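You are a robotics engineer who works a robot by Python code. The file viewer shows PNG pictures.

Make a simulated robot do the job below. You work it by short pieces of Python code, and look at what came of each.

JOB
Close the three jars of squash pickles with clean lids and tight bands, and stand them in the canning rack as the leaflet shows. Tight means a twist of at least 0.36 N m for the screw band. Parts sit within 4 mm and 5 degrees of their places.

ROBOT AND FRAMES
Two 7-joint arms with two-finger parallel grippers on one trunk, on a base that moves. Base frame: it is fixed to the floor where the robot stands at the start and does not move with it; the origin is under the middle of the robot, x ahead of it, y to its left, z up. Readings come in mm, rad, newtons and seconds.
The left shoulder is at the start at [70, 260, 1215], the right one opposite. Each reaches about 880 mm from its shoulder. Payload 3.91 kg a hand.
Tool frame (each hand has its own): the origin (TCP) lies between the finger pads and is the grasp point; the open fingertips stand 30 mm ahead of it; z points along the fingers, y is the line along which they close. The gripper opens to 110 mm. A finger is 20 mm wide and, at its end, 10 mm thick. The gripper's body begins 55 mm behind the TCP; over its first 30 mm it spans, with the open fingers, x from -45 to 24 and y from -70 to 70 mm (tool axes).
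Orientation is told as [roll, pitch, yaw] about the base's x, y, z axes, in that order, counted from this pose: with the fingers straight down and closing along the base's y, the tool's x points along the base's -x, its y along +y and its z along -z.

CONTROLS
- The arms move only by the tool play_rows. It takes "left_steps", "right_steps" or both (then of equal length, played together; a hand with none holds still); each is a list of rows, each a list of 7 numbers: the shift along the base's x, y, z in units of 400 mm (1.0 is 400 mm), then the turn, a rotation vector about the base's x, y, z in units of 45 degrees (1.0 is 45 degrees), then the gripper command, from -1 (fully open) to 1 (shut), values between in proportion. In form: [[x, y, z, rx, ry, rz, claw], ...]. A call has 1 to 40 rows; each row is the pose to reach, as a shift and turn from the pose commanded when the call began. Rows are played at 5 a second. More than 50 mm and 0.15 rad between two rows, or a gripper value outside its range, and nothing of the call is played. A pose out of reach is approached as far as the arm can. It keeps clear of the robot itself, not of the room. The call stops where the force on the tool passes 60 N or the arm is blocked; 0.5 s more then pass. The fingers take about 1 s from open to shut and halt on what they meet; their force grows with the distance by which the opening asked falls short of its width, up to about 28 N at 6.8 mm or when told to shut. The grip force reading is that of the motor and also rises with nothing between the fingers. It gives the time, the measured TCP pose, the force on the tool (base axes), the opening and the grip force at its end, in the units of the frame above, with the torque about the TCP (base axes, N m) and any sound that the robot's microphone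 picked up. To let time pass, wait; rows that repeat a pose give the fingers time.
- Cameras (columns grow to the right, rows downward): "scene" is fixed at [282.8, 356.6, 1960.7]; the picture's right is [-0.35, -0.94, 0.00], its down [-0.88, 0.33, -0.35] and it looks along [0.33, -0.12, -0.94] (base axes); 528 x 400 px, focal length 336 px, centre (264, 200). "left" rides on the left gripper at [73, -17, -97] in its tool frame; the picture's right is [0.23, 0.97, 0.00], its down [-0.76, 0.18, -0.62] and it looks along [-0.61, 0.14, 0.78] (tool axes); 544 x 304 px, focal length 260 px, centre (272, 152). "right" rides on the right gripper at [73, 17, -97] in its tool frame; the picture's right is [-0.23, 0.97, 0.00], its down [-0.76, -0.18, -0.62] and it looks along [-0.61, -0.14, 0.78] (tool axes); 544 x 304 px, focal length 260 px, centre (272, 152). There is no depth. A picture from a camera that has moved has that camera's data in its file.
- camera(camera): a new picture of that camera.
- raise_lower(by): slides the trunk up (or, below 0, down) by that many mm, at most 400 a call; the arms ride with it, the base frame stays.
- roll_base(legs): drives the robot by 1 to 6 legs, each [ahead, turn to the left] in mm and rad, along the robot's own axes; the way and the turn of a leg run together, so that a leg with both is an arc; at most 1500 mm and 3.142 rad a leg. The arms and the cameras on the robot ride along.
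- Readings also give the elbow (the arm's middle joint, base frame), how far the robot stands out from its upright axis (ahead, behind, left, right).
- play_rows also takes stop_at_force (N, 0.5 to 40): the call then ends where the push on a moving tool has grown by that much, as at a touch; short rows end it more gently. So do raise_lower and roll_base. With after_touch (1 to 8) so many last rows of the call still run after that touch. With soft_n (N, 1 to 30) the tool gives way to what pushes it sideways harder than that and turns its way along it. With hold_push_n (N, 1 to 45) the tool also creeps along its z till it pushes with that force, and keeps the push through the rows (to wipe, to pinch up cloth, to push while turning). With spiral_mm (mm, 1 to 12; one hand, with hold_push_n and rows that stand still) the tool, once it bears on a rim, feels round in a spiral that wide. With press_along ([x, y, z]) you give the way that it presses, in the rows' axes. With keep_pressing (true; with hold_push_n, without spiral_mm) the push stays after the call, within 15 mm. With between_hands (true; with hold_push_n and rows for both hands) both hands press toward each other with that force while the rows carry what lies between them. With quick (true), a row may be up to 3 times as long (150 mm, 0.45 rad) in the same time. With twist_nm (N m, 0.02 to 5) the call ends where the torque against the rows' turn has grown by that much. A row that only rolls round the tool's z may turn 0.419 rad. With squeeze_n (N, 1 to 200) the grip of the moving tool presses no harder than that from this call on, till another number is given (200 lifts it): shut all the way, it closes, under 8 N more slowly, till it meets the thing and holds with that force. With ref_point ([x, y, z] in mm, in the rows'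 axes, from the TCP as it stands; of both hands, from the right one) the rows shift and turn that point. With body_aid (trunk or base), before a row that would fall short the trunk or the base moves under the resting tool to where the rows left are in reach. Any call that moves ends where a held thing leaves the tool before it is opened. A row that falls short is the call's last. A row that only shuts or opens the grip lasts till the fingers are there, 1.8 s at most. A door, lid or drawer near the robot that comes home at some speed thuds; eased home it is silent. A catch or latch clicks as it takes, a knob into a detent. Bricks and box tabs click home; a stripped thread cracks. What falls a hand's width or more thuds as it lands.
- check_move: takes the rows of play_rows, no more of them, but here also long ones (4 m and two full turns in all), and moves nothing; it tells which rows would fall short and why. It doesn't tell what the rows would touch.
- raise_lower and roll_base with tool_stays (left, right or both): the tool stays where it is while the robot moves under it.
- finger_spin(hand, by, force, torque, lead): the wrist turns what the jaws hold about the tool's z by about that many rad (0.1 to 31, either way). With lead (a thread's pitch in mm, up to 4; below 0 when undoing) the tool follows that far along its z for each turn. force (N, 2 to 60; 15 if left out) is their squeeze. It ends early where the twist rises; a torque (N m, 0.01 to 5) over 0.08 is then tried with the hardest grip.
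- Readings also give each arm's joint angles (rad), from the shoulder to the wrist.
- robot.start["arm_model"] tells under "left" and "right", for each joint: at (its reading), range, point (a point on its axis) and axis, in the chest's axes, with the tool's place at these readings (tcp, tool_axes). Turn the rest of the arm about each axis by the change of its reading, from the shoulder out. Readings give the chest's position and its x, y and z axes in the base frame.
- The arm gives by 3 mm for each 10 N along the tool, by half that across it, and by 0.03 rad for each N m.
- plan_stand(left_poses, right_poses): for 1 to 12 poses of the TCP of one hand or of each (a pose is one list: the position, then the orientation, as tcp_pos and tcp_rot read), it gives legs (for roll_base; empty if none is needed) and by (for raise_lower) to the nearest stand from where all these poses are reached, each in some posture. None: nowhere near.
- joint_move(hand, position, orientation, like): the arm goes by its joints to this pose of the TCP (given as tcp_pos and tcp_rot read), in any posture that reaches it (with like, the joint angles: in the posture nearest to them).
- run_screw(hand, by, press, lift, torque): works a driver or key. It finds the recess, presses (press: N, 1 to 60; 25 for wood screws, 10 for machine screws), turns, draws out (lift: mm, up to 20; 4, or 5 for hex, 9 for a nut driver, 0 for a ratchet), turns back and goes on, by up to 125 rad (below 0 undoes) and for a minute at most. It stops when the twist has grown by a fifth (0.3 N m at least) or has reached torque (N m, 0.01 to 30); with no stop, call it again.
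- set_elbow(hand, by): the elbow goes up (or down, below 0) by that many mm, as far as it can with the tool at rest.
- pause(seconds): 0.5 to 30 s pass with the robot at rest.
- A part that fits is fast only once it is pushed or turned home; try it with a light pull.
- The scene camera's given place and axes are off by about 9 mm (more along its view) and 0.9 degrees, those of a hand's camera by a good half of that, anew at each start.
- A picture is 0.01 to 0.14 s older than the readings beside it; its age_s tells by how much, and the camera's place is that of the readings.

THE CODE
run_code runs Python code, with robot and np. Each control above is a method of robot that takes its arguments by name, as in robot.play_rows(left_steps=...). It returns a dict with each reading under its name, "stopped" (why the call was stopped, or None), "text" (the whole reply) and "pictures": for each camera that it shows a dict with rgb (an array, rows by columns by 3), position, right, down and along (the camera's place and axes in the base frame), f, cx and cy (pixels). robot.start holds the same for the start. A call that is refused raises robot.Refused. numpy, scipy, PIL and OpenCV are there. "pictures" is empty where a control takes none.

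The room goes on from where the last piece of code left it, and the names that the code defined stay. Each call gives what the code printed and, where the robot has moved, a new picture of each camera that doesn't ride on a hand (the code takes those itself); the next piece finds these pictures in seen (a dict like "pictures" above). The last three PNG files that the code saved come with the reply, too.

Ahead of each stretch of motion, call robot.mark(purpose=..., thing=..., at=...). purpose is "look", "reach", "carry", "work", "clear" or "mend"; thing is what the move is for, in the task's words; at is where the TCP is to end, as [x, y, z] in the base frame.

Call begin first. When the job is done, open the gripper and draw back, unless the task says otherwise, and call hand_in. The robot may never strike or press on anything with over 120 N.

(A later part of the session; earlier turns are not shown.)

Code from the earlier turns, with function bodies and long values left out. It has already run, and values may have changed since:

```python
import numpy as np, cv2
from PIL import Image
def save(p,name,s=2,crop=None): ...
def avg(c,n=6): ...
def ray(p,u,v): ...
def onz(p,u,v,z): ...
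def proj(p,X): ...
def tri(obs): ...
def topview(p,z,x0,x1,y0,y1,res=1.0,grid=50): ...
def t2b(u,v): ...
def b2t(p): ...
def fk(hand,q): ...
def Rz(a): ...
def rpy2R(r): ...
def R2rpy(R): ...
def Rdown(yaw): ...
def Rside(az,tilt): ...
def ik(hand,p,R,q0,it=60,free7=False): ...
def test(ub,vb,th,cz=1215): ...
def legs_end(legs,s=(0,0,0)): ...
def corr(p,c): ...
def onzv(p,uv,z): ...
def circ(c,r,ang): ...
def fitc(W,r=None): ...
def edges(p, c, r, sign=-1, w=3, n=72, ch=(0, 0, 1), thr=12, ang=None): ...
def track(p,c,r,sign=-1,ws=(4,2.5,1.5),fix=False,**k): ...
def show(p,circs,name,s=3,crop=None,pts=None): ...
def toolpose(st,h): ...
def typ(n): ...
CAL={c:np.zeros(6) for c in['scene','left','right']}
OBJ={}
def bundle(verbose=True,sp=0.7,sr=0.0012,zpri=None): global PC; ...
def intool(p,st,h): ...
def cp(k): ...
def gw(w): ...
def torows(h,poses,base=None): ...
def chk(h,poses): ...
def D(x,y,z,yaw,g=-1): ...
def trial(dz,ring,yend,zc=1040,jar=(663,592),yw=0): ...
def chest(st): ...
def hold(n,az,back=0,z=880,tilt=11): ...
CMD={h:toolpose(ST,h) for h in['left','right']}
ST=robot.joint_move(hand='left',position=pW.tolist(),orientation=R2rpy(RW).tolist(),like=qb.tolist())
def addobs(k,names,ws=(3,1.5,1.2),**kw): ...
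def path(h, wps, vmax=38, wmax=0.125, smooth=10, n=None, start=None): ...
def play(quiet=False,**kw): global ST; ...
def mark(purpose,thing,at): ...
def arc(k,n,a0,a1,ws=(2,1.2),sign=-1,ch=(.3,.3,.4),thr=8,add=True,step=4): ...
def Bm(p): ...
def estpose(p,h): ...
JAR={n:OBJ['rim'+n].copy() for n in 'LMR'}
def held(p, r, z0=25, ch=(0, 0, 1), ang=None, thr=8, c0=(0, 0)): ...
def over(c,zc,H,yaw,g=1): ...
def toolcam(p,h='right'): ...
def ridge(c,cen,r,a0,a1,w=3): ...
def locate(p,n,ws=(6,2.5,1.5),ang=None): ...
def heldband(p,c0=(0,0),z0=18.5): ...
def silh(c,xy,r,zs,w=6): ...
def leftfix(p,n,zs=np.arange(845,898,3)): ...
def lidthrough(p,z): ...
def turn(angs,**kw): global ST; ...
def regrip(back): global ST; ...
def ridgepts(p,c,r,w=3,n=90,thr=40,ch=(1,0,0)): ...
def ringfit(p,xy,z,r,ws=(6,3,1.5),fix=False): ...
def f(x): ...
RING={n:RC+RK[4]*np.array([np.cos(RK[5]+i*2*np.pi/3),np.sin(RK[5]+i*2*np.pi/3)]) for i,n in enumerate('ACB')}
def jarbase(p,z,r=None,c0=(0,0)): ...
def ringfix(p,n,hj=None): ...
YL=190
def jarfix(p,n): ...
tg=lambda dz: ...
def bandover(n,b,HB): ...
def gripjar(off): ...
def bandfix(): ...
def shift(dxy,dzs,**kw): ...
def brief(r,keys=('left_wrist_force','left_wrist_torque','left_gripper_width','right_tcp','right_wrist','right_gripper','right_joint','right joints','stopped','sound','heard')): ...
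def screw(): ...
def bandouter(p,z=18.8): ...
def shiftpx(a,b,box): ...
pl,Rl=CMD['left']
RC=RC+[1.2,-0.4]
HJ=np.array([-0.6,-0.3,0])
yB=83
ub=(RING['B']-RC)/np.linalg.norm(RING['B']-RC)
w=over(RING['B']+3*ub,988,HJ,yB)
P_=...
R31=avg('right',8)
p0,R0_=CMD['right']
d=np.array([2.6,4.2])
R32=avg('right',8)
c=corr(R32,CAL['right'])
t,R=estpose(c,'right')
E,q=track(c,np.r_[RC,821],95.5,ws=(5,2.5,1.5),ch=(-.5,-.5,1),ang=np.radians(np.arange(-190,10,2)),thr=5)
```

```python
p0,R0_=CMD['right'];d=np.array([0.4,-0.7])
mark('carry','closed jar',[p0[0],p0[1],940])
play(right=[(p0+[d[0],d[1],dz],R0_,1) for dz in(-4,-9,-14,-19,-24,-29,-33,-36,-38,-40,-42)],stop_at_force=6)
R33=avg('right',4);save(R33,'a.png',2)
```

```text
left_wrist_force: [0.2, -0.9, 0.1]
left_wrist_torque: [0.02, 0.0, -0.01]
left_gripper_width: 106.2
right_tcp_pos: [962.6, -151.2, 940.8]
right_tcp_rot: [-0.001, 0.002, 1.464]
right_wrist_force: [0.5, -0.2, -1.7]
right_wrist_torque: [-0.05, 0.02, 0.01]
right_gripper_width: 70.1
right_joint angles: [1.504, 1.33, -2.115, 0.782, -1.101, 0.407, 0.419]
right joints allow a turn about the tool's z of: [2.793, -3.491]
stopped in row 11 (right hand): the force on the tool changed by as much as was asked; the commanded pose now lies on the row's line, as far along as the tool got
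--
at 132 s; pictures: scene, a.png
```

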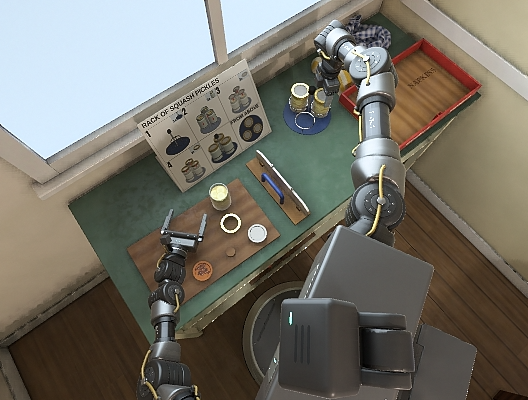

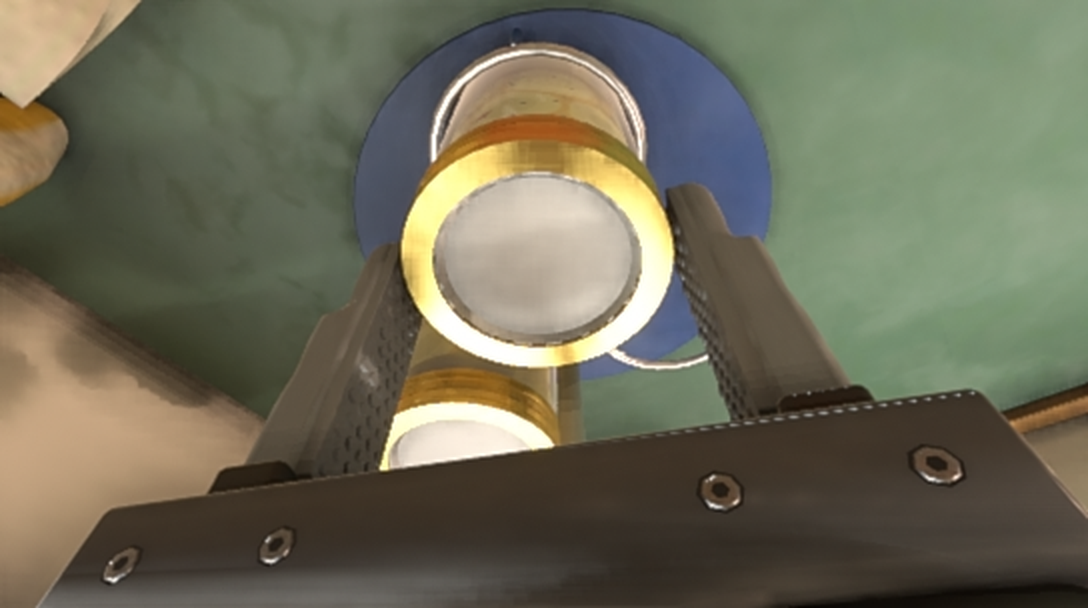

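```python
p0,R0_=CMD['right'];p0=np.array([962.8,-150.8,940.6]);CMD['right']=(p0,R0_)
mark('clear','closed jar',p0+[0,0,75])
play(right=[(p0-[0,0,0.5],R0_,gw(84))],quiet=True)
JA=np.array([1016.3,-80.0]);yA=36
mark('mend','screw band of the first jar',[*JA,940])
P_=path('right',[D(p0[0],p0[1]-1,1022,80,gw(86)),D(JA[0]+1,JA[1],1022,42,gw(86)),D(*JA,962,yA,gw(86))],vmax=28,wmax=0.135,smooth=8);print(len(P_));chk('right',P_)
print([round(float(min(np.hypot(max(0,np.linalg.norm((p+R@[x,y,30])[:2]-RC)-12.6),max(0,p[2]-30-977)) for x in(-10,10) for y in(-55,-43,43,55))),1) for p,R,g in P_])
play(right=P_)
R34=avg('right',6)
c=corr(R34,CAL['right']);t,R=estpose(c,'right')
E,q=track(c,np.r_[JA,921.5],34.6,ws=(7,3,1.5),ch=(.5,.5,0),ang=np.radians(yA+np.arange(-110,115,3)));print(q.round(1),len(E),t.round(1),CMD['right'][0])
show(c,[],'a.png',3,None,E)
```

```text
12
every row is in reach
[46.6, 46.1, 45.4, 43.2, 25.7, 15.6, 15.1, 21.5, 34.5, 36.3, 37.6, 38.1]
left_wrist_force: [0.5, -0.4, 0.5]
left_wrist_torque: [-0.01, -0.02, -0.03]
left_gripper_width: 106.2
right_tcp_pos: [1015.7, -79.6, 961.7]
right_tcp_rot: [0.003, 0.003, 0.63]
right_wrist_force: [0.1, -1.0, -0.7]
right_wrist_torque: [0.0, 0.0, 0.04]
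right_gripper_width: 85.5
right_joint angles: [1.433, 0.988, -2.327, 0.318, -1.126, 0.778, 1.244]
right joints allow a turn about the tool's z of: [1.745, -4.363]
--
[1016.3  -79.4   34.6] 75 [1015.1  -80.1  961.3] [1016.3  -80.   962. ]
at 136 s; pictures: scene, a.png
```

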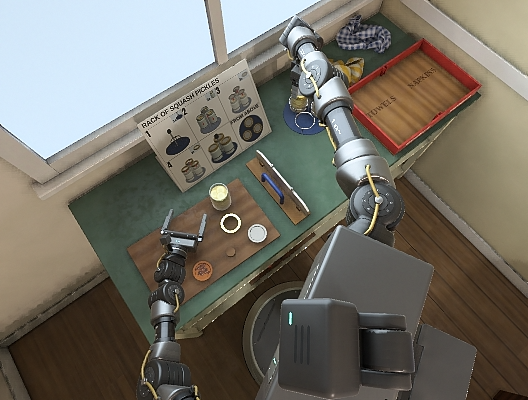

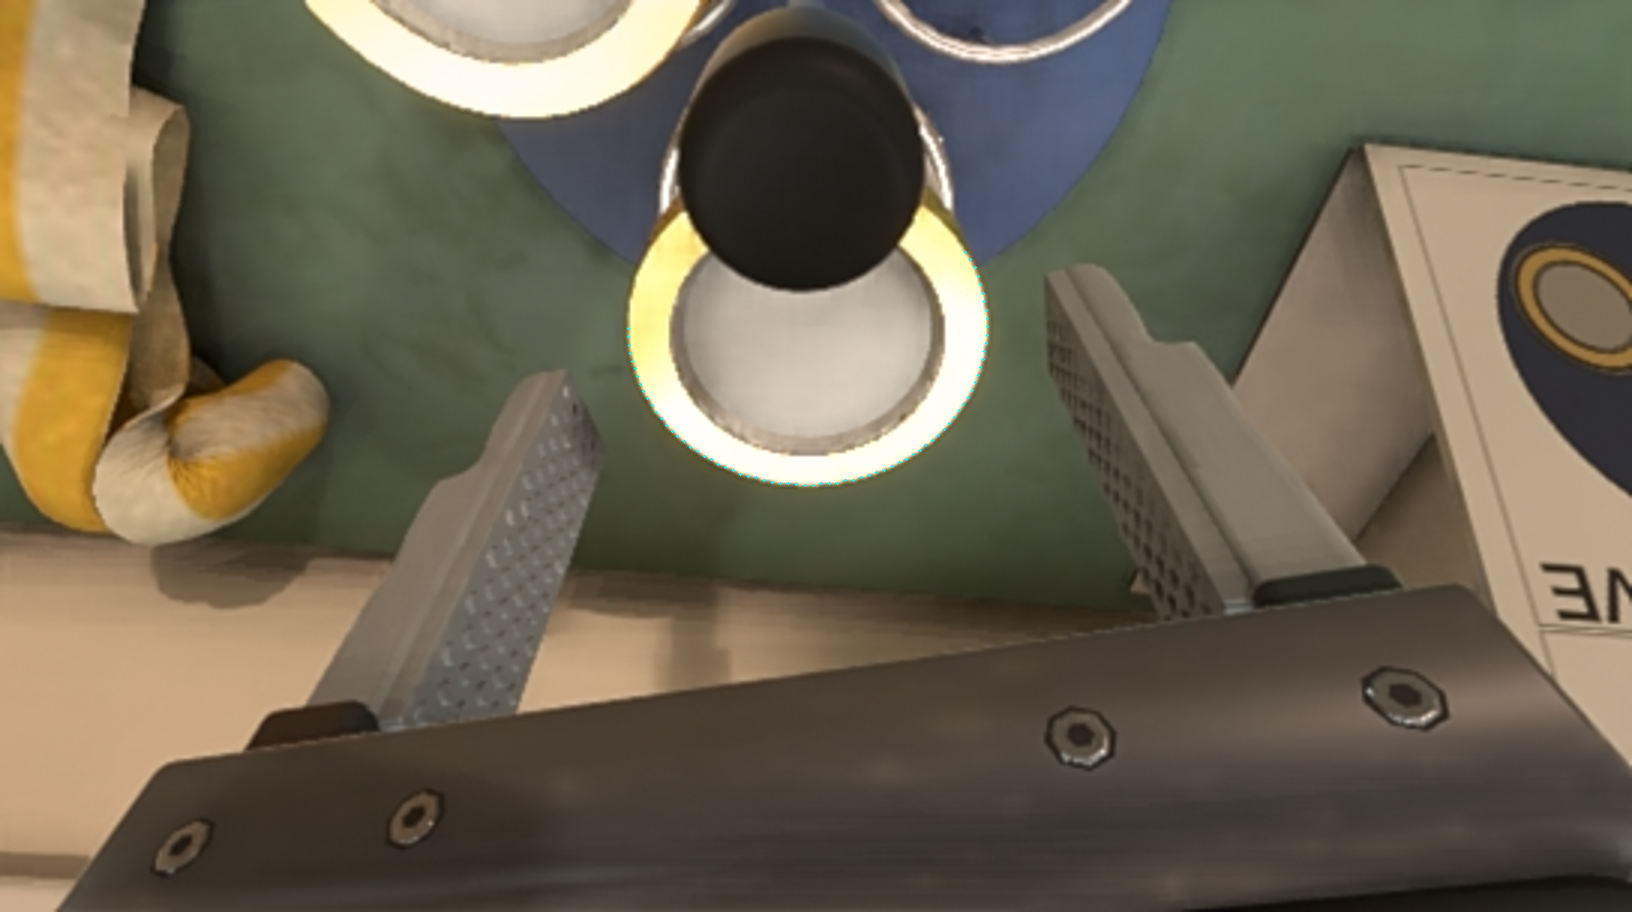

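```python
b=JA+[0.9,0.6]
mark('mend','screw band of the first jar',[*b,939])
play(right=path('right',[D(*b,939.5,yA,gw(80))],vmax=16)+[D(*b,939.5,yA,1)],squeeze_n=200)
R35=avg('right',4);print(bandouter(R35))
play(right=[D(*b,936,yA,1),D(*b,932.5,yA,1),D(*b,931.5,yA,1)])
R36=avg('right',4);print(bandouter(R36));S36=avg('scene',6)
save(R36,'a.png',3)
```

```text
left_wrist_force: [-0.4, 0.0, 0.1]
left_wrist_torque: [0.02, 0.04, 0.02]
left_gripper_width: 106.2
right_tcp_pos: [1017.5, -80.5, 938.4]
right_tcp_rot: [0.003, 0.001, 0.628]
right_wrist_force: [-1.1, -0.7, -0.1]
right_wrist_torque: [0.01, 0.0, -0.02]
right_gripper_width: 70.1
right_joint angles: [1.363, 0.97, -2.374, 0.305, -1.002, 0.846, 1.349]
right joints allow a turn about the tool's z of: [1.571, -4.538]
--
(array([-1.49579236, -0.54024568, 35.32791635]), 61)
left_wrist_force: [-0.3, -0.3, 0.0]
left_wrist_torque: [0.02, 0.03, 0.01]
left_gripper_width: 106.2
right_tcp_pos: [1016.8, -80.1, 939.5]
right_tcp_rot: [-0.001, -0.002, 0.627]
right_wrist_force: [2.1, -2.1, 12.8]
right_wrist_torque: [0.0, 0.02, -0.04]
right_gripper_width: 70.1
right_joint angles: [1.356, 0.967, -2.377, 0.302, -0.988, 0.853, 1.365]
right joints allow a turn about the tool's z of: [1.571, -4.538]
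--
(array([-1.47086308, -0.57669396, 35.32902084]), 62)
at 139 s; pictures: scene, a.png
```

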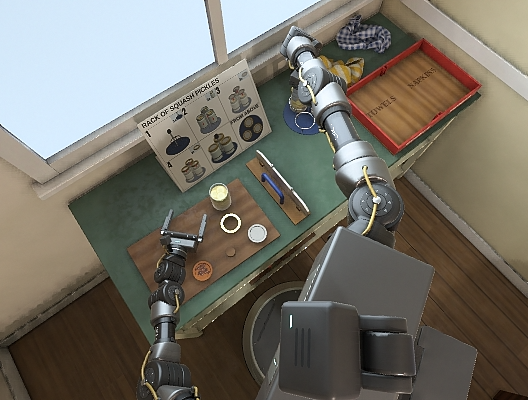

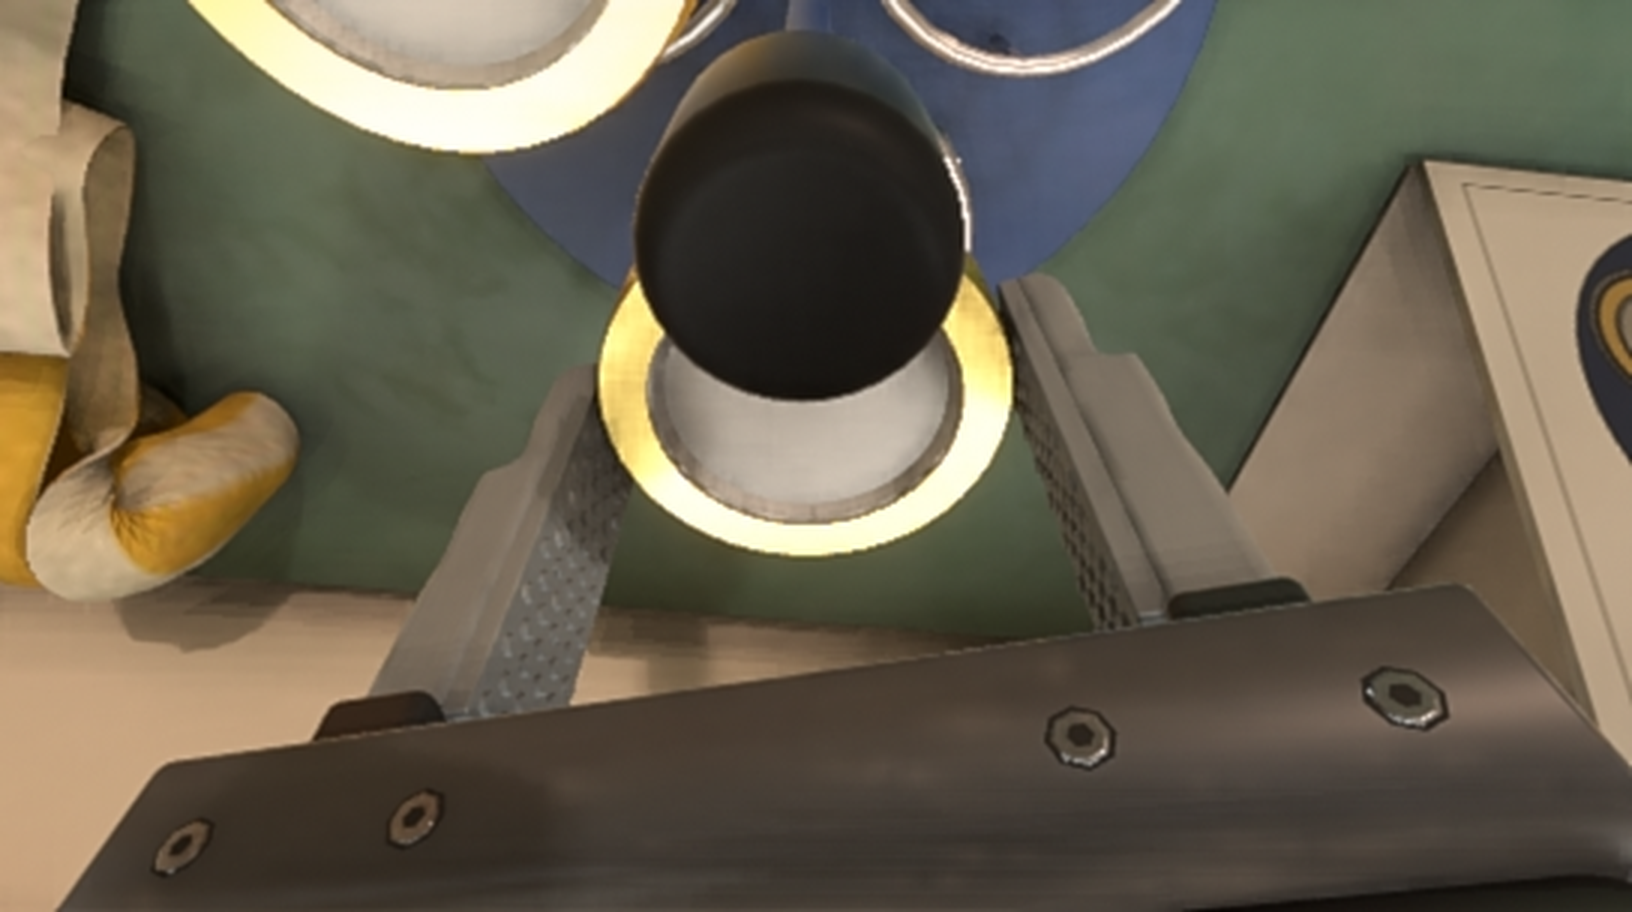

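```python
mark('mend','screw band of the first jar',[*b,939])
z=923.0
play(right=[D(*b,927,yA,1),D(*b,z,yA,1)]+[D(*b,z,yA-np.degrees(a),1) for a in(0.03,0.07,0.11,0.15,0.18,0.2)],twist_nm=0.85)
R37=avg('right',4);print(bandouter(R37));S37=avg('scene',6)
save(R37,'a.png',3)
im=np.hstack([np.array(Image.fromarray(p['rgb']).crop((275,70,345,145)).resize((700,750),Image.BICUBIC)) for p in(S36,S37)]);Image.fromarray(im).save('b.png')
```

```text
left_wrist_force: [0.1, 0.6, -0.3]
left_wrist_torque: [0.03, 0.02, 0.04]
left_gripper_width: 106.2
right_tcp_pos: [1017.2, -78.5, 933.4]
right_tcp_rot: [0.001, -0.008, 0.435]
right_wrist_force: [0.4, 1.4, 20.1]
right_wrist_torque: [-0.07, 0.04, 0.17]
right_gripper_width: 69.3
right_joint angles: [1.316, 0.951, -2.386, 0.262, -0.949, 0.897, 1.58]
right joints allow a turn about the tool's z of: [1.396, -4.712]
--
(array([-6.13056747,  5.47436912, 31.00742475]), 18)
at 140 s; pictures: scene, a.png, b.png
```

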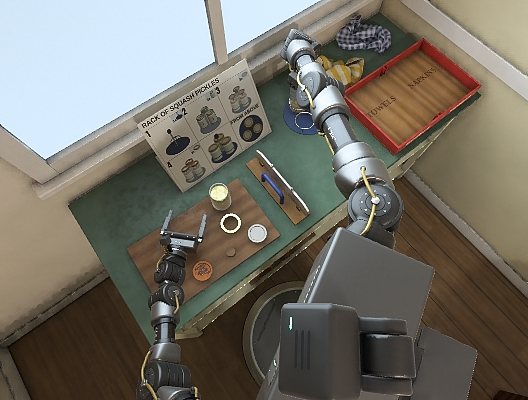

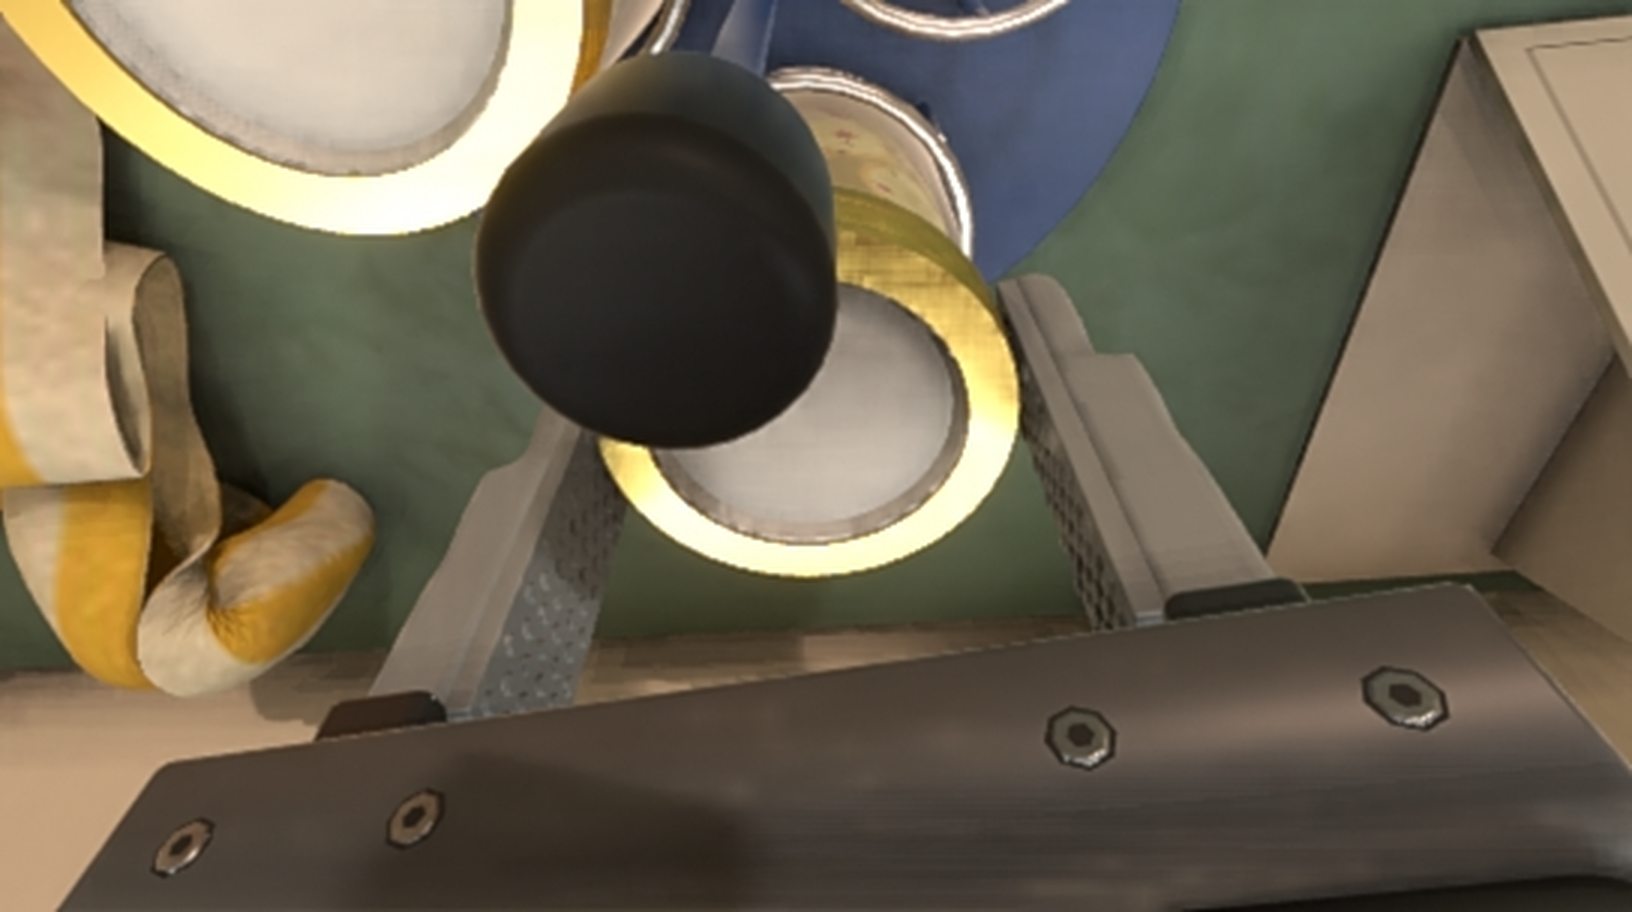

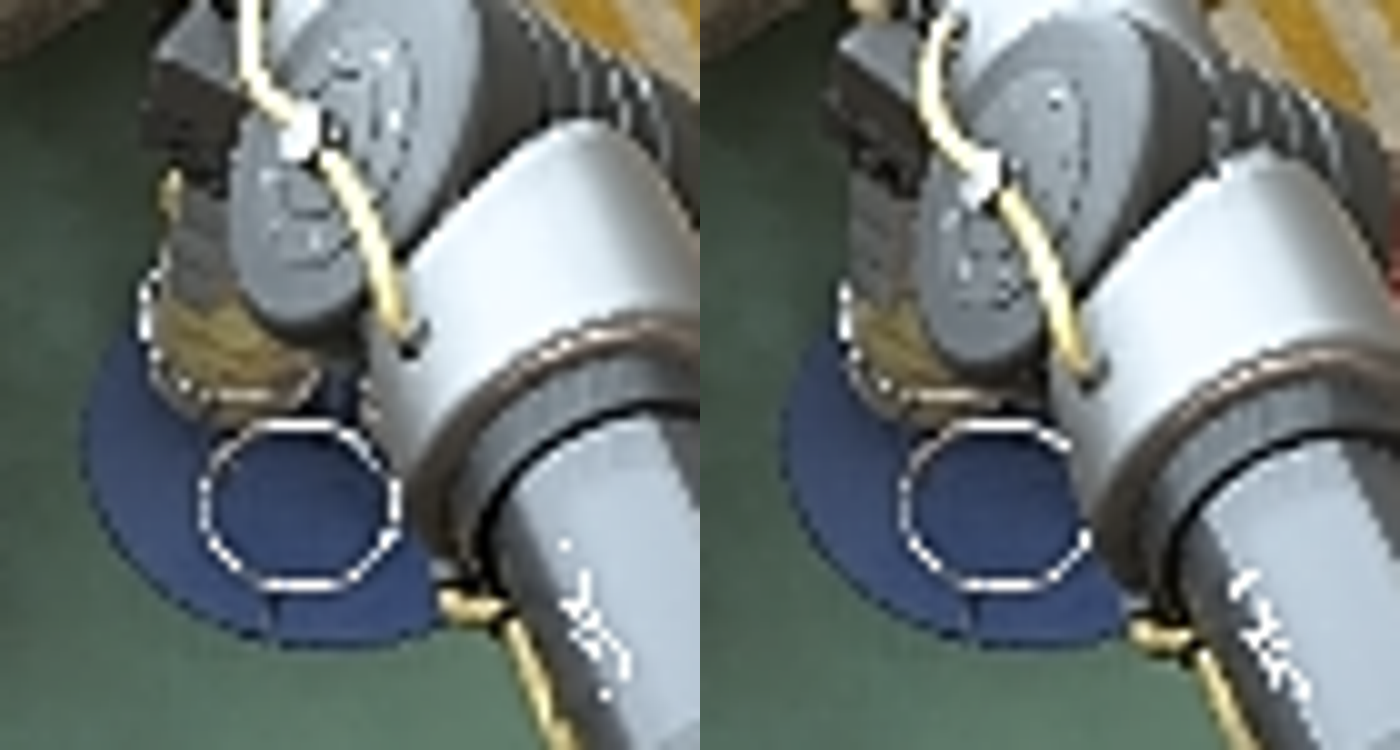

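```python
y0=yA-np.degrees(0.2)
mark('mend','first jar (to the left hand, to check its band)',[*JAR['M'],941])
P1=path('right',[D(b[0]+0.5,b[1]+0.5,986,y0,1)],vmax=16)
play(right=P1)
R38=avg('right',4)
P_=path('right',[D(1018,-45,994,26,1),D(972,-8,1004,30,1),D(885,20,1032,38,1),D(795,190,1062,52,1),D(715,410,1062,66,1),D(*JAR['M'],1050,70,1),D(*JAR['M'],962,70,1)],vmax=34,smooth=12)
print(len(P_),[round(float(np.linalg.norm(a[0][:2]-RC)),1) for a in P_[:6]],'jar R gap',min(round(float(np.linalg.norm(p[:2]-JAR['R'])-68)) for p,R,g in P_ if p[2]-113<935));chk('right',P_)
save(R38,'a.png',2)
```

```text
left_wrist_force: [0.7, -0.1, 0.5]
left_wrist_torque: [0.01, -0.01, -0.02]
left_gripper_width: 106.2
right_tcp_pos: [1018.7, -80.1, 986.9]
right_tcp_rot: [0.002, 0.002, 0.426]
right_wrist_force: [0.2, 0.5, -3.2]
right_wrist_torque: [0.02, 0.01, -0.04]
right_gripper_width: 69.2
right_joint angles: [1.517, 0.993, -2.386, 0.337, -1.168, 0.782, 1.429]
right joints allow a turn about the tool's z of: [1.571, -4.538]
--
25 [58.1, 70.4, 79.1, 92.9, 108.3, 129.4] jar R gap 62
every row is in reach
at 142 s; pictures: scene, a.png
```

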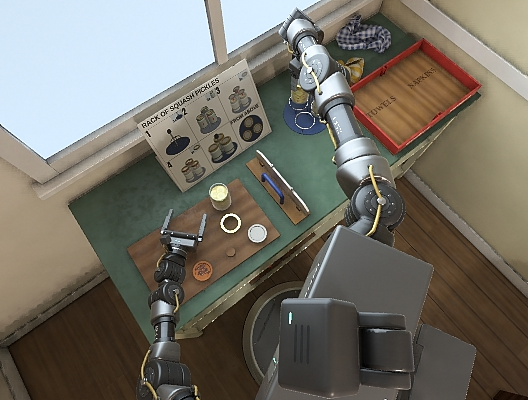

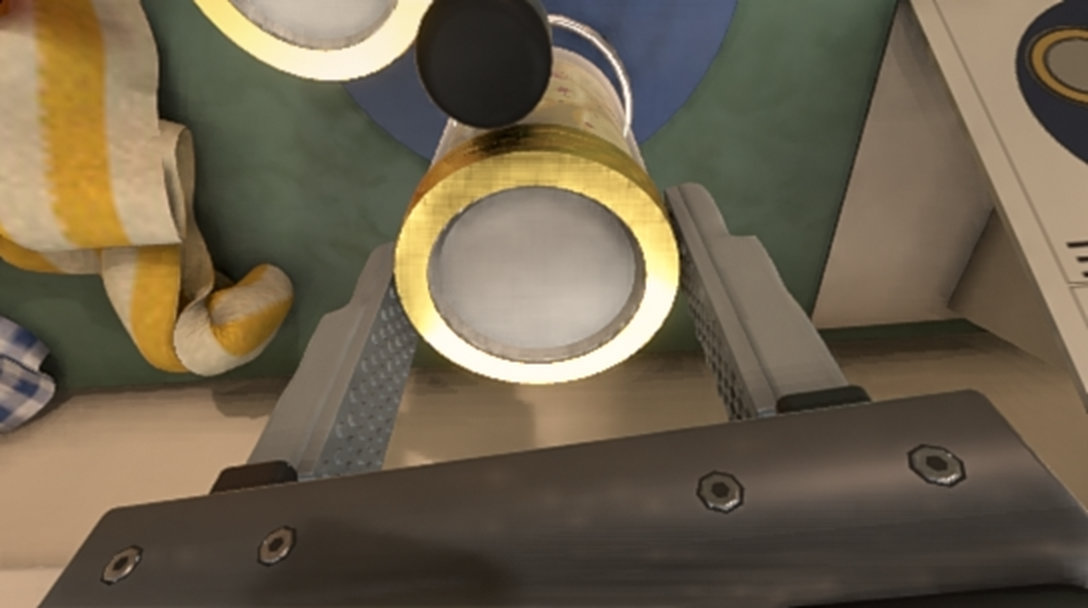

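```python
play(right=P_)
R39=avg('right',4);L39=avg('left',4)
c=corr(L39,CAL['left']);t,R=estpose(c,'left');xy,r=silh(c,JAR['M'],34,np.arange(865,905,3),w=8);off=R.T@(np.r_[xy,880]-t);print(xy,r,off)
print(bandouter(R39,12.5),jarbase(R39,108.5)[0])
save(R39,'a.png',2);save(L39,'b.png',2)
```

```text
left_wrist_force: [0.1, -0.7, -0.8]
left_wrist_torque: [0.01, 0.01, 0.02]
left_gripper_width: 106.2
right_tcp_pos: [696.0, 466.6, 963.9]
right_tcp_rot: [0.002, -0.005, 1.222]
right_wrist_force: [-1.3, 0.2, -3.6]
right_wrist_torque: [0.01, 0.01, -0.02]
right_gripper_width: 69.2
right_joint angles: [1.665, 0.314, -2.059, 1.524, -1.108, 0.106, 2.323]
right joints allow a turn about the tool's z of: [0.698, -5.411]
--
[696.91122658 465.09260406] 32.82202332721585 [-0.41900488  2.93695243 10.76392073]
(array([-0.84500232, -0.49857796, 34.92734358]), 65) (array([ 0.66299123, -0.53322116, 34.35935551]), array([ 1.08221623, -0.45224677, 34.        ]), 64)
at 147 s; pictures: scene, a.png, b.png
```

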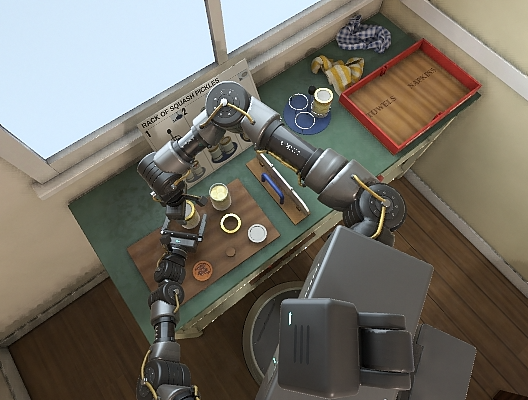

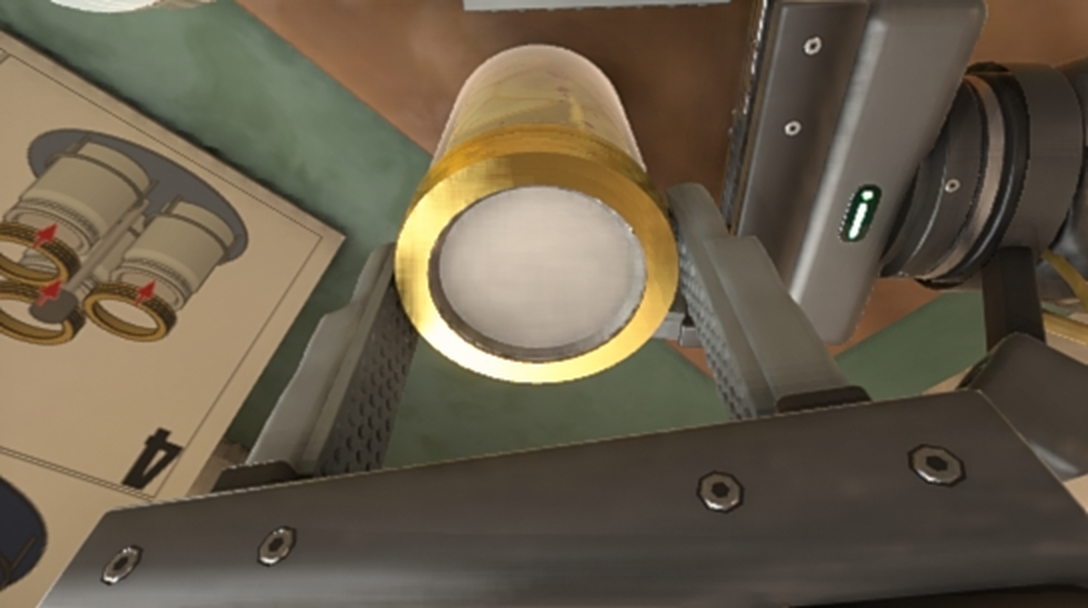

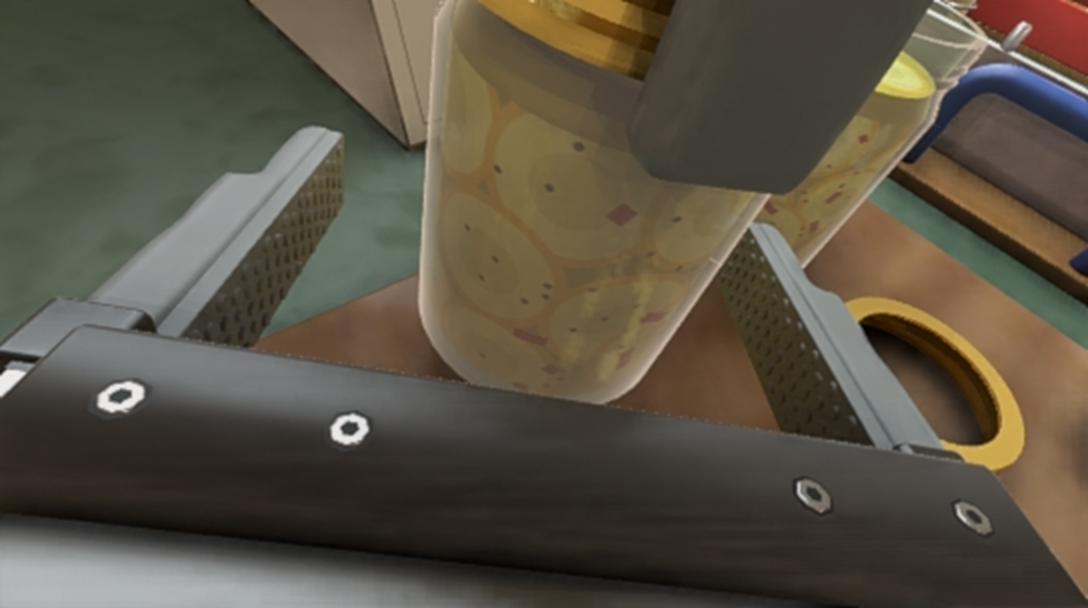

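```python
pl,Rl=CMD['left'];pl2=pl+Rl@np.array([0,2.7,1.5])
mark('mend','first jar (hold it)',pl2)
play(left=[(pl2,Rl,gw(84)),(pl2,Rl,1)],squeeze_n=200)
L40=avg('left',4)
mark('mend','screw band of the first jar',CMD['right'][0])
pr,Rr=CMD['right']
play(right=[(pr,Rz(-a)@Rr,1) for a in(0.025,0.05,0.075,0.1,0.12,0.12)],twist_nm=0.8)
L41=avg('left',4)
im=np.vstack([p['rgb'][:200] for p in(L40,L41)]);Image.fromarray(im).resize((1088,800),Image.BICUBIC).save('a.png')
```

```text
left_wrist_force: [-1.7, -1.4, -0.4]
left_wrist_torque: [-0.22, -0.26, -0.12]
left_gripper_width: 67.4
right_tcp_pos: [697.3, 465.5, 963.8]
right_tcp_rot: [0.004, -0.005, 1.22]
right_wrist_force: [0.6, 1.6, -3.9]
right_wrist_torque: [0.28, 0.16, 0.08]
right_gripper_width: 69.2
right_joint angles: [1.665, 0.314, -2.059, 1.522, -1.11, 0.11, 2.321]
--
left_wrist_force: [-0.6, -0.8, 0.3]
left_wrist_torque: [-0.05, -0.09, 0.06]
left_gripper_width: 67.4
right_tcp_pos: [696.5, 465.4, 964.0]
right_tcp_rot: [0.005, -0.003, 1.168]
right_wrist_force: [-0.1, 0.9, -3.3]
right_wrist_torque: [0.12, 0.08, -0.06]
right_gripper_width: 69.3
right_joint angles: [1.656, 0.318, -2.046, 1.515, -1.121, 0.106, 2.363]
right joints allow a turn about the tool's z of: [0.698, -5.585]
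stopped in row 4 (right hand): the torque grew by the amount asked; the commanded pose is now the measured one
--
at 150 s; pictures: scene, a.png
```

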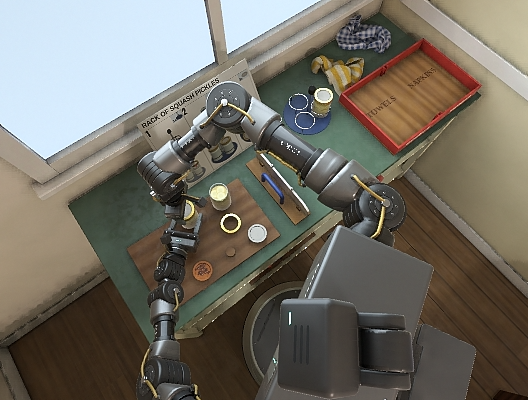

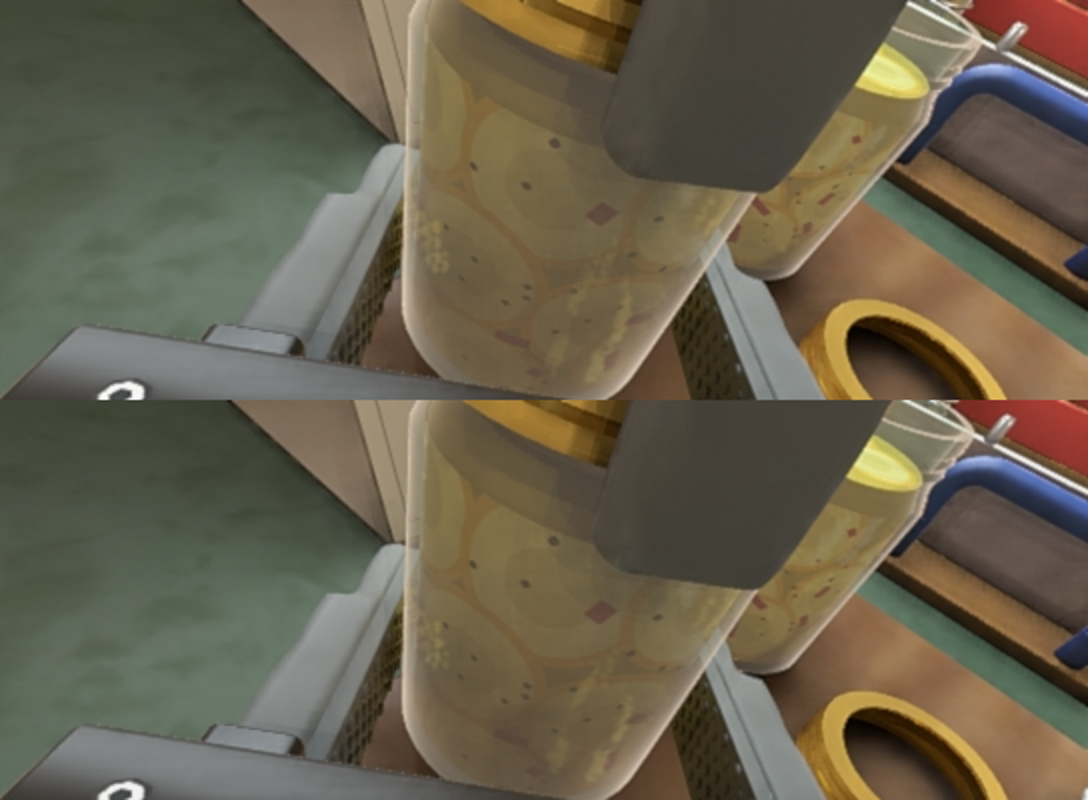

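```python
print([l for l in ST['text'].split('\n') if not l.startswith(('left_','right_','chest'))])
CMD['left']=toolpose(ST,'left');pl,Rl=CMD['left'];p0,R0_=CMD['right']
mark('clear','jar (left hand lets go)',pl)
play(left=[(pl,Rl,gw(106))],quiet=True)
R42=avg('right',4);jb=jarbase(R42,108)[0];print(jb,bandouter(R42,12))
HJ=np.array([jb[1][0],jb[1][1],0])
ua=(RING['A']-RC)/np.linalg.norm(RING['A']-RC)
w=over(RING['A']+[0.8,-0.3]+3*ua,976,HJ,23);print(w[0])
mark('mend','first jar (back into the rack)',[*w[0][:2],933])
P_=path('right',[D(p0[0],p0[1],1056,66,1),D(795,190,1058,48,1),D(885,15,1025,35,1),D(978,-10,995,27,1),D(1023,-46,980,24,1),w],vmax=34,smooth=12)
print(len(P_),[round(float(np.linalg.norm(a[0][:2]-RC)),1) for a in P_[-6:]],'jar R gap',min(round(float(np.linalg.norm(p[:2]-JAR['R'])-68)) for p,R,g in P_ if p[2]-113<935));chk('right',P_)
play(right=P_)
R43=avg('right',8)
qs,base=ringfix(R43,'A')
c=corr(R43,CAL['right']);t,R=estpose(c,'right');base=t+R@np.r_[HJ[:2],108];print('base',base.round(1))
E,q=track(c,np.r_[RC,975],12.5,sign=1,ws=(8,4,2),ch=(.4,.4,.2),ang=np.radians(np.arange(-80,125,5)),thr=8);print('knob',q.round(1),len(E),RC.round(1))
```

```text
['clock: 149.9', "right joints allow a turn about the tool's z of: [0.698, -5.585]", 'trunk travel left (down, up): [-820.0, 120.0]', 'robot x, y, heading: [172.4, 204.7, 0.753]', 'stands out: [610.0, 284.0, 324.0, 431.0]', 'stops so far: 1', 'stopped in row 4 (right hand): the torque grew by the amount asked; the commanded pose is now the measured one']
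(array([ 0.79043274, -0.51312859, 34.24284975]), array([ 1.07398976, -0.45703769, 34.        ]), 64) (array([-0.4802465 , -0.42378362, 34.77867803]), 65)
[1019.25809434  -77.66508162  976.        ]
25 [104.2, 91.1, 79.9, 73.0, 60.3, 56.1] jar R gap 62
every row is in reach
left_wrist_force: [-0.9, 0.1, 0.3]
left_wrist_torque: [-0.01, -0.02, 0.0]
left_gripper_width: 106.2
right_tcp_pos: [1020.2, -79.6, 976.2]
right_tcp_rot: [-0.001, -0.006, 0.41]
right_wrist_force: [0.0, -0.8, -3.8]
right_wrist_torque: [0.03, -0.04, 0.0]
right_gripper_width: 69.2
right_joint angles: [1.566, 1.035, -2.419, 0.466, -1.086, 0.735, 1.545]
right joints allow a turn about the tool's z of: [1.571, -4.538]
--
{'A': (array([ 0.7, -0.5]), 25)}
base in tool [-0.4 -0.4 34. ] 29 world [1019.5  -79.3  860.7] ring [1014.9  -79.4] tcp [1018.3  -79.3  975.7] cmd [1019.3  -77.7  976. ] [-0.001 -0.006  0.412]
base [1018.1  -79.9  867.7]
knob [968.5 -99.5  12.6] 41 [967.6 -99.4]
at 156 s; pictures: scene, a.png
```

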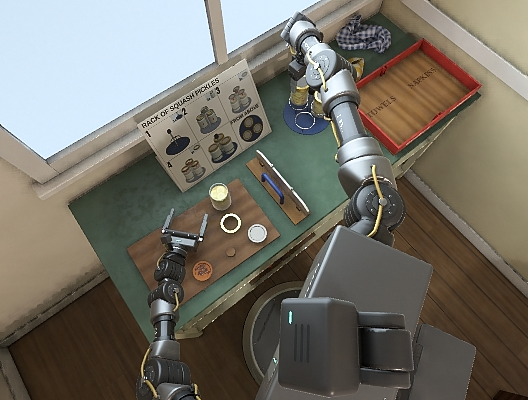

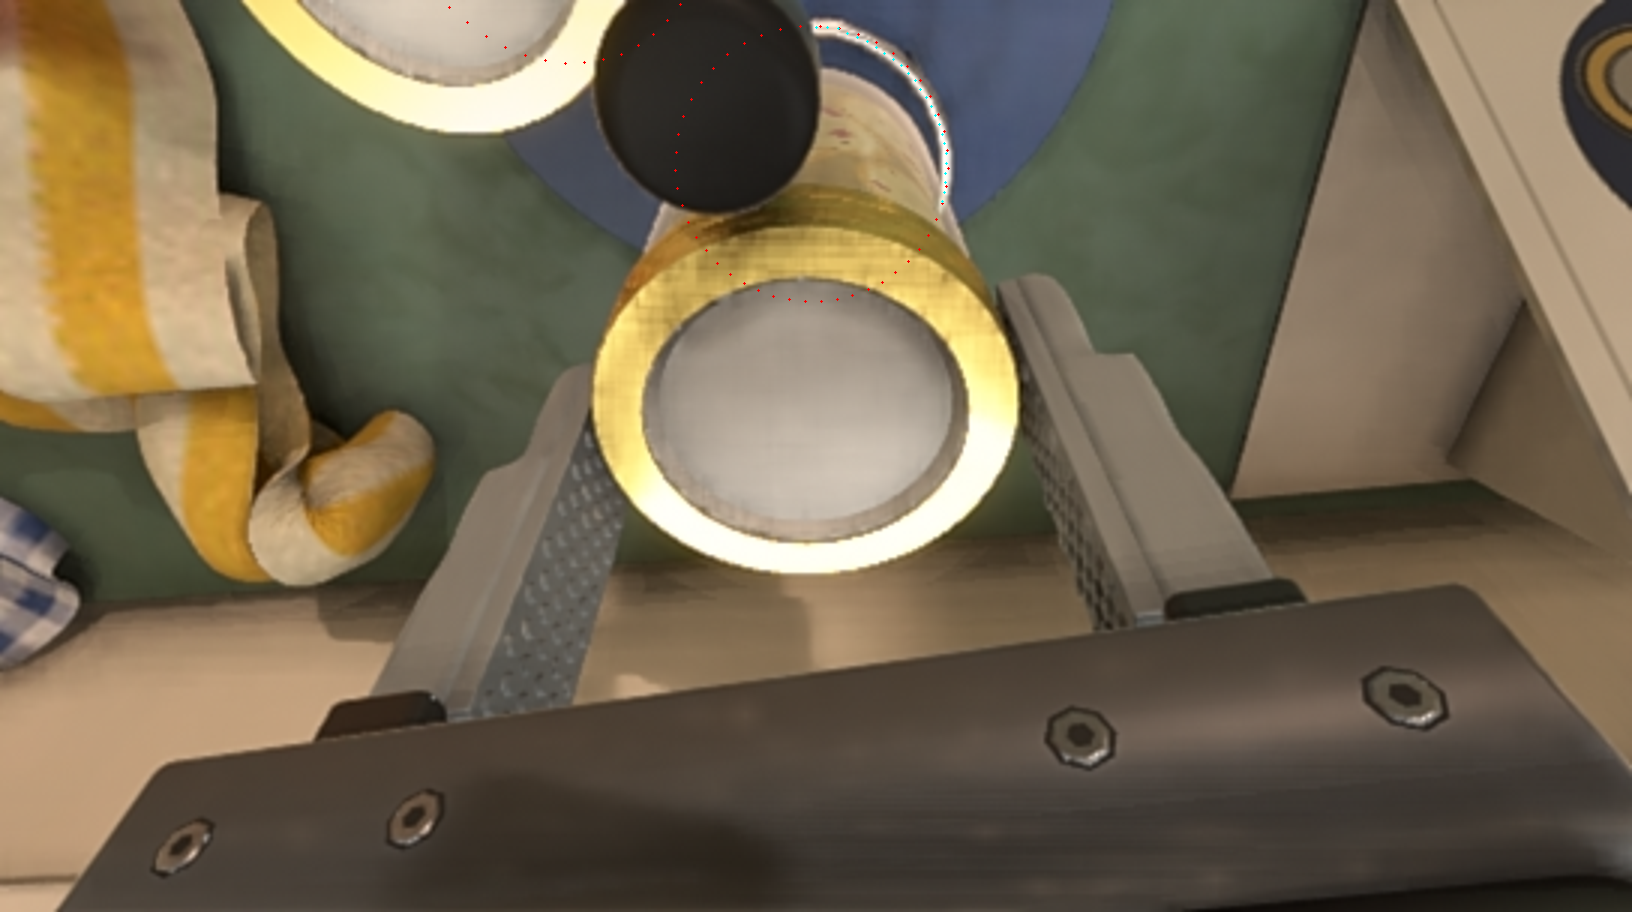

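```python
p0,R0_=CMD['right'];d=np.array([-2.3,0.0])
play(right=[(p0+[d[0]*s,d[1]*s,dz],R0_,1) for s,dz in[(.8,-3)]+[(1,z) for z in(-7,-12,-17,-22,-27,-32,-36,-39,-42,-44,-46,-48)]],stop_at_force=6)
R44=avg('right',4);save(R44,'a.png',2)
```

```text
left_wrist_force: [0.0, 0.1, -0.4]
left_wrist_torque: [-0.04, 0.02, 0.0]
left_gripper_width: 106.2
right_tcp_pos: [1019.7, -77.8, 933.9]
right_tcp_rot: [0.0, -0.006, 0.41]
right_wrist_force: [0.0, 0.2, -2.8]
right_wrist_torque: [0.05, -0.05, -0.04]
right_gripper_width: 69.2
right_joint angles: [1.412, 1.004, -2.382, 0.41, -0.962, 0.784, 1.625]
right joints allow a turn about the tool's z of: [1.396, -4.712]
stopped in row 13 (right hand): the force on the tool changed by as much as was asked; the commanded pose now lies on the row's line, as far along as the tool got
--
at 159 s; pictures: scene, a.png
```

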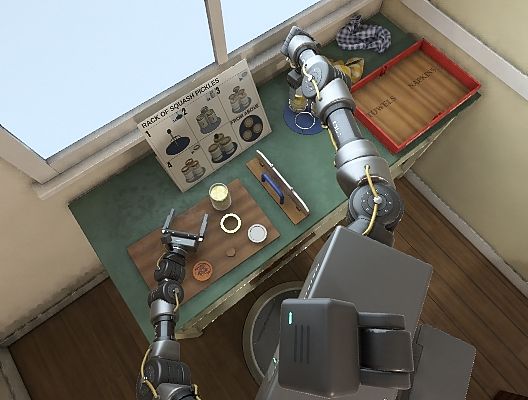

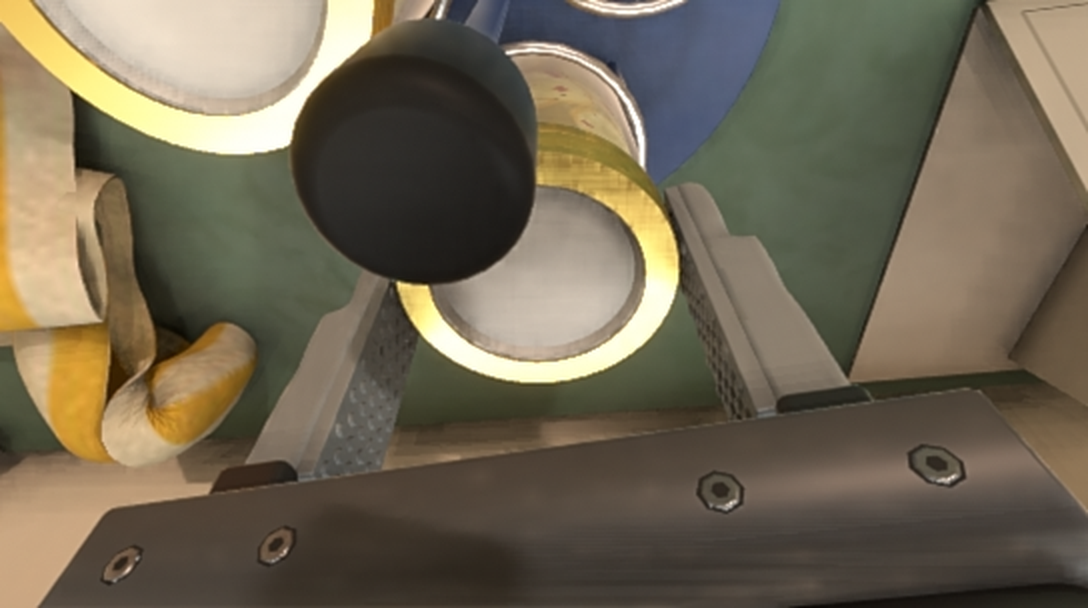

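```python
p0=np.array([1017.8,-78.5,933.6]);R0_=Rdown(0.41);CMD['right']=(p0,R0_)
mark('clear','closed jar',p0+[0,0,75])
play(right=[(p0-[0,0,0.7],R0_,gw(84))],quiet=True)
mark('reach','clean lid',[*OBJ['lidR'],869])
P_=path('right',[D(p0[0],p0[1],1012,24,gw(86)),D(960,0,1028,48,gw(86)),D(770,160,1012,118,gw(86)),D(585,254,965,180,gw(86)),D(*OBJ['lidR'],905,YL,gw(84))],vmax=40,wmax=0.135,smooth=12);print(len(P_));chk('right',P_)
print([np.round(p-p0,1).tolist() for p,R,g in P_[:5]])
play(right=P_)
R45=avg('right',6)
tt,E,c=locate(R45,'lidR')
show(c,[],'a.png',2,None,E)
```

```text
26
every row is in reach
[[0.0, -0.0, 9.8], [-0.0, 0.0, 40.0], [-2.5, 3.4, 74.8], [-18.9, 25.7, 83.6], [-37.3, 50.6, 88.7]]
left_wrist_force: [1.0, -0.1, 0.9]
left_wrist_torque: [0.01, -0.03, -0.02]
left_gripper_width: 106.2
right_tcp_pos: [568.1, 262.8, 904.6]
right_tcp_rot: [0.004, 0.0, -2.968]
right_wrist_force: [0.2, 0.4, -0.2]
right_wrist_torque: [-0.02, 0.01, -0.02]
right_gripper_width: 84.4
right_joint angles: [1.499, 0.538, -2.15, 2.332, -1.143, -0.456, 0.728]
right joints allow a turn about the tool's z of: [2.269, -3.665]
--
lidR seen [569.6 263.4  31.9] free z [568.8 263.4 841.2] 72 tcp est [567.  263.3 903.8] -> [567.2 262.7 903.8] cmd [569.8 262.8 905. ] [ 0.005 -0.003 -2.964]
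at 166 s; pictures: scene, a.png
```

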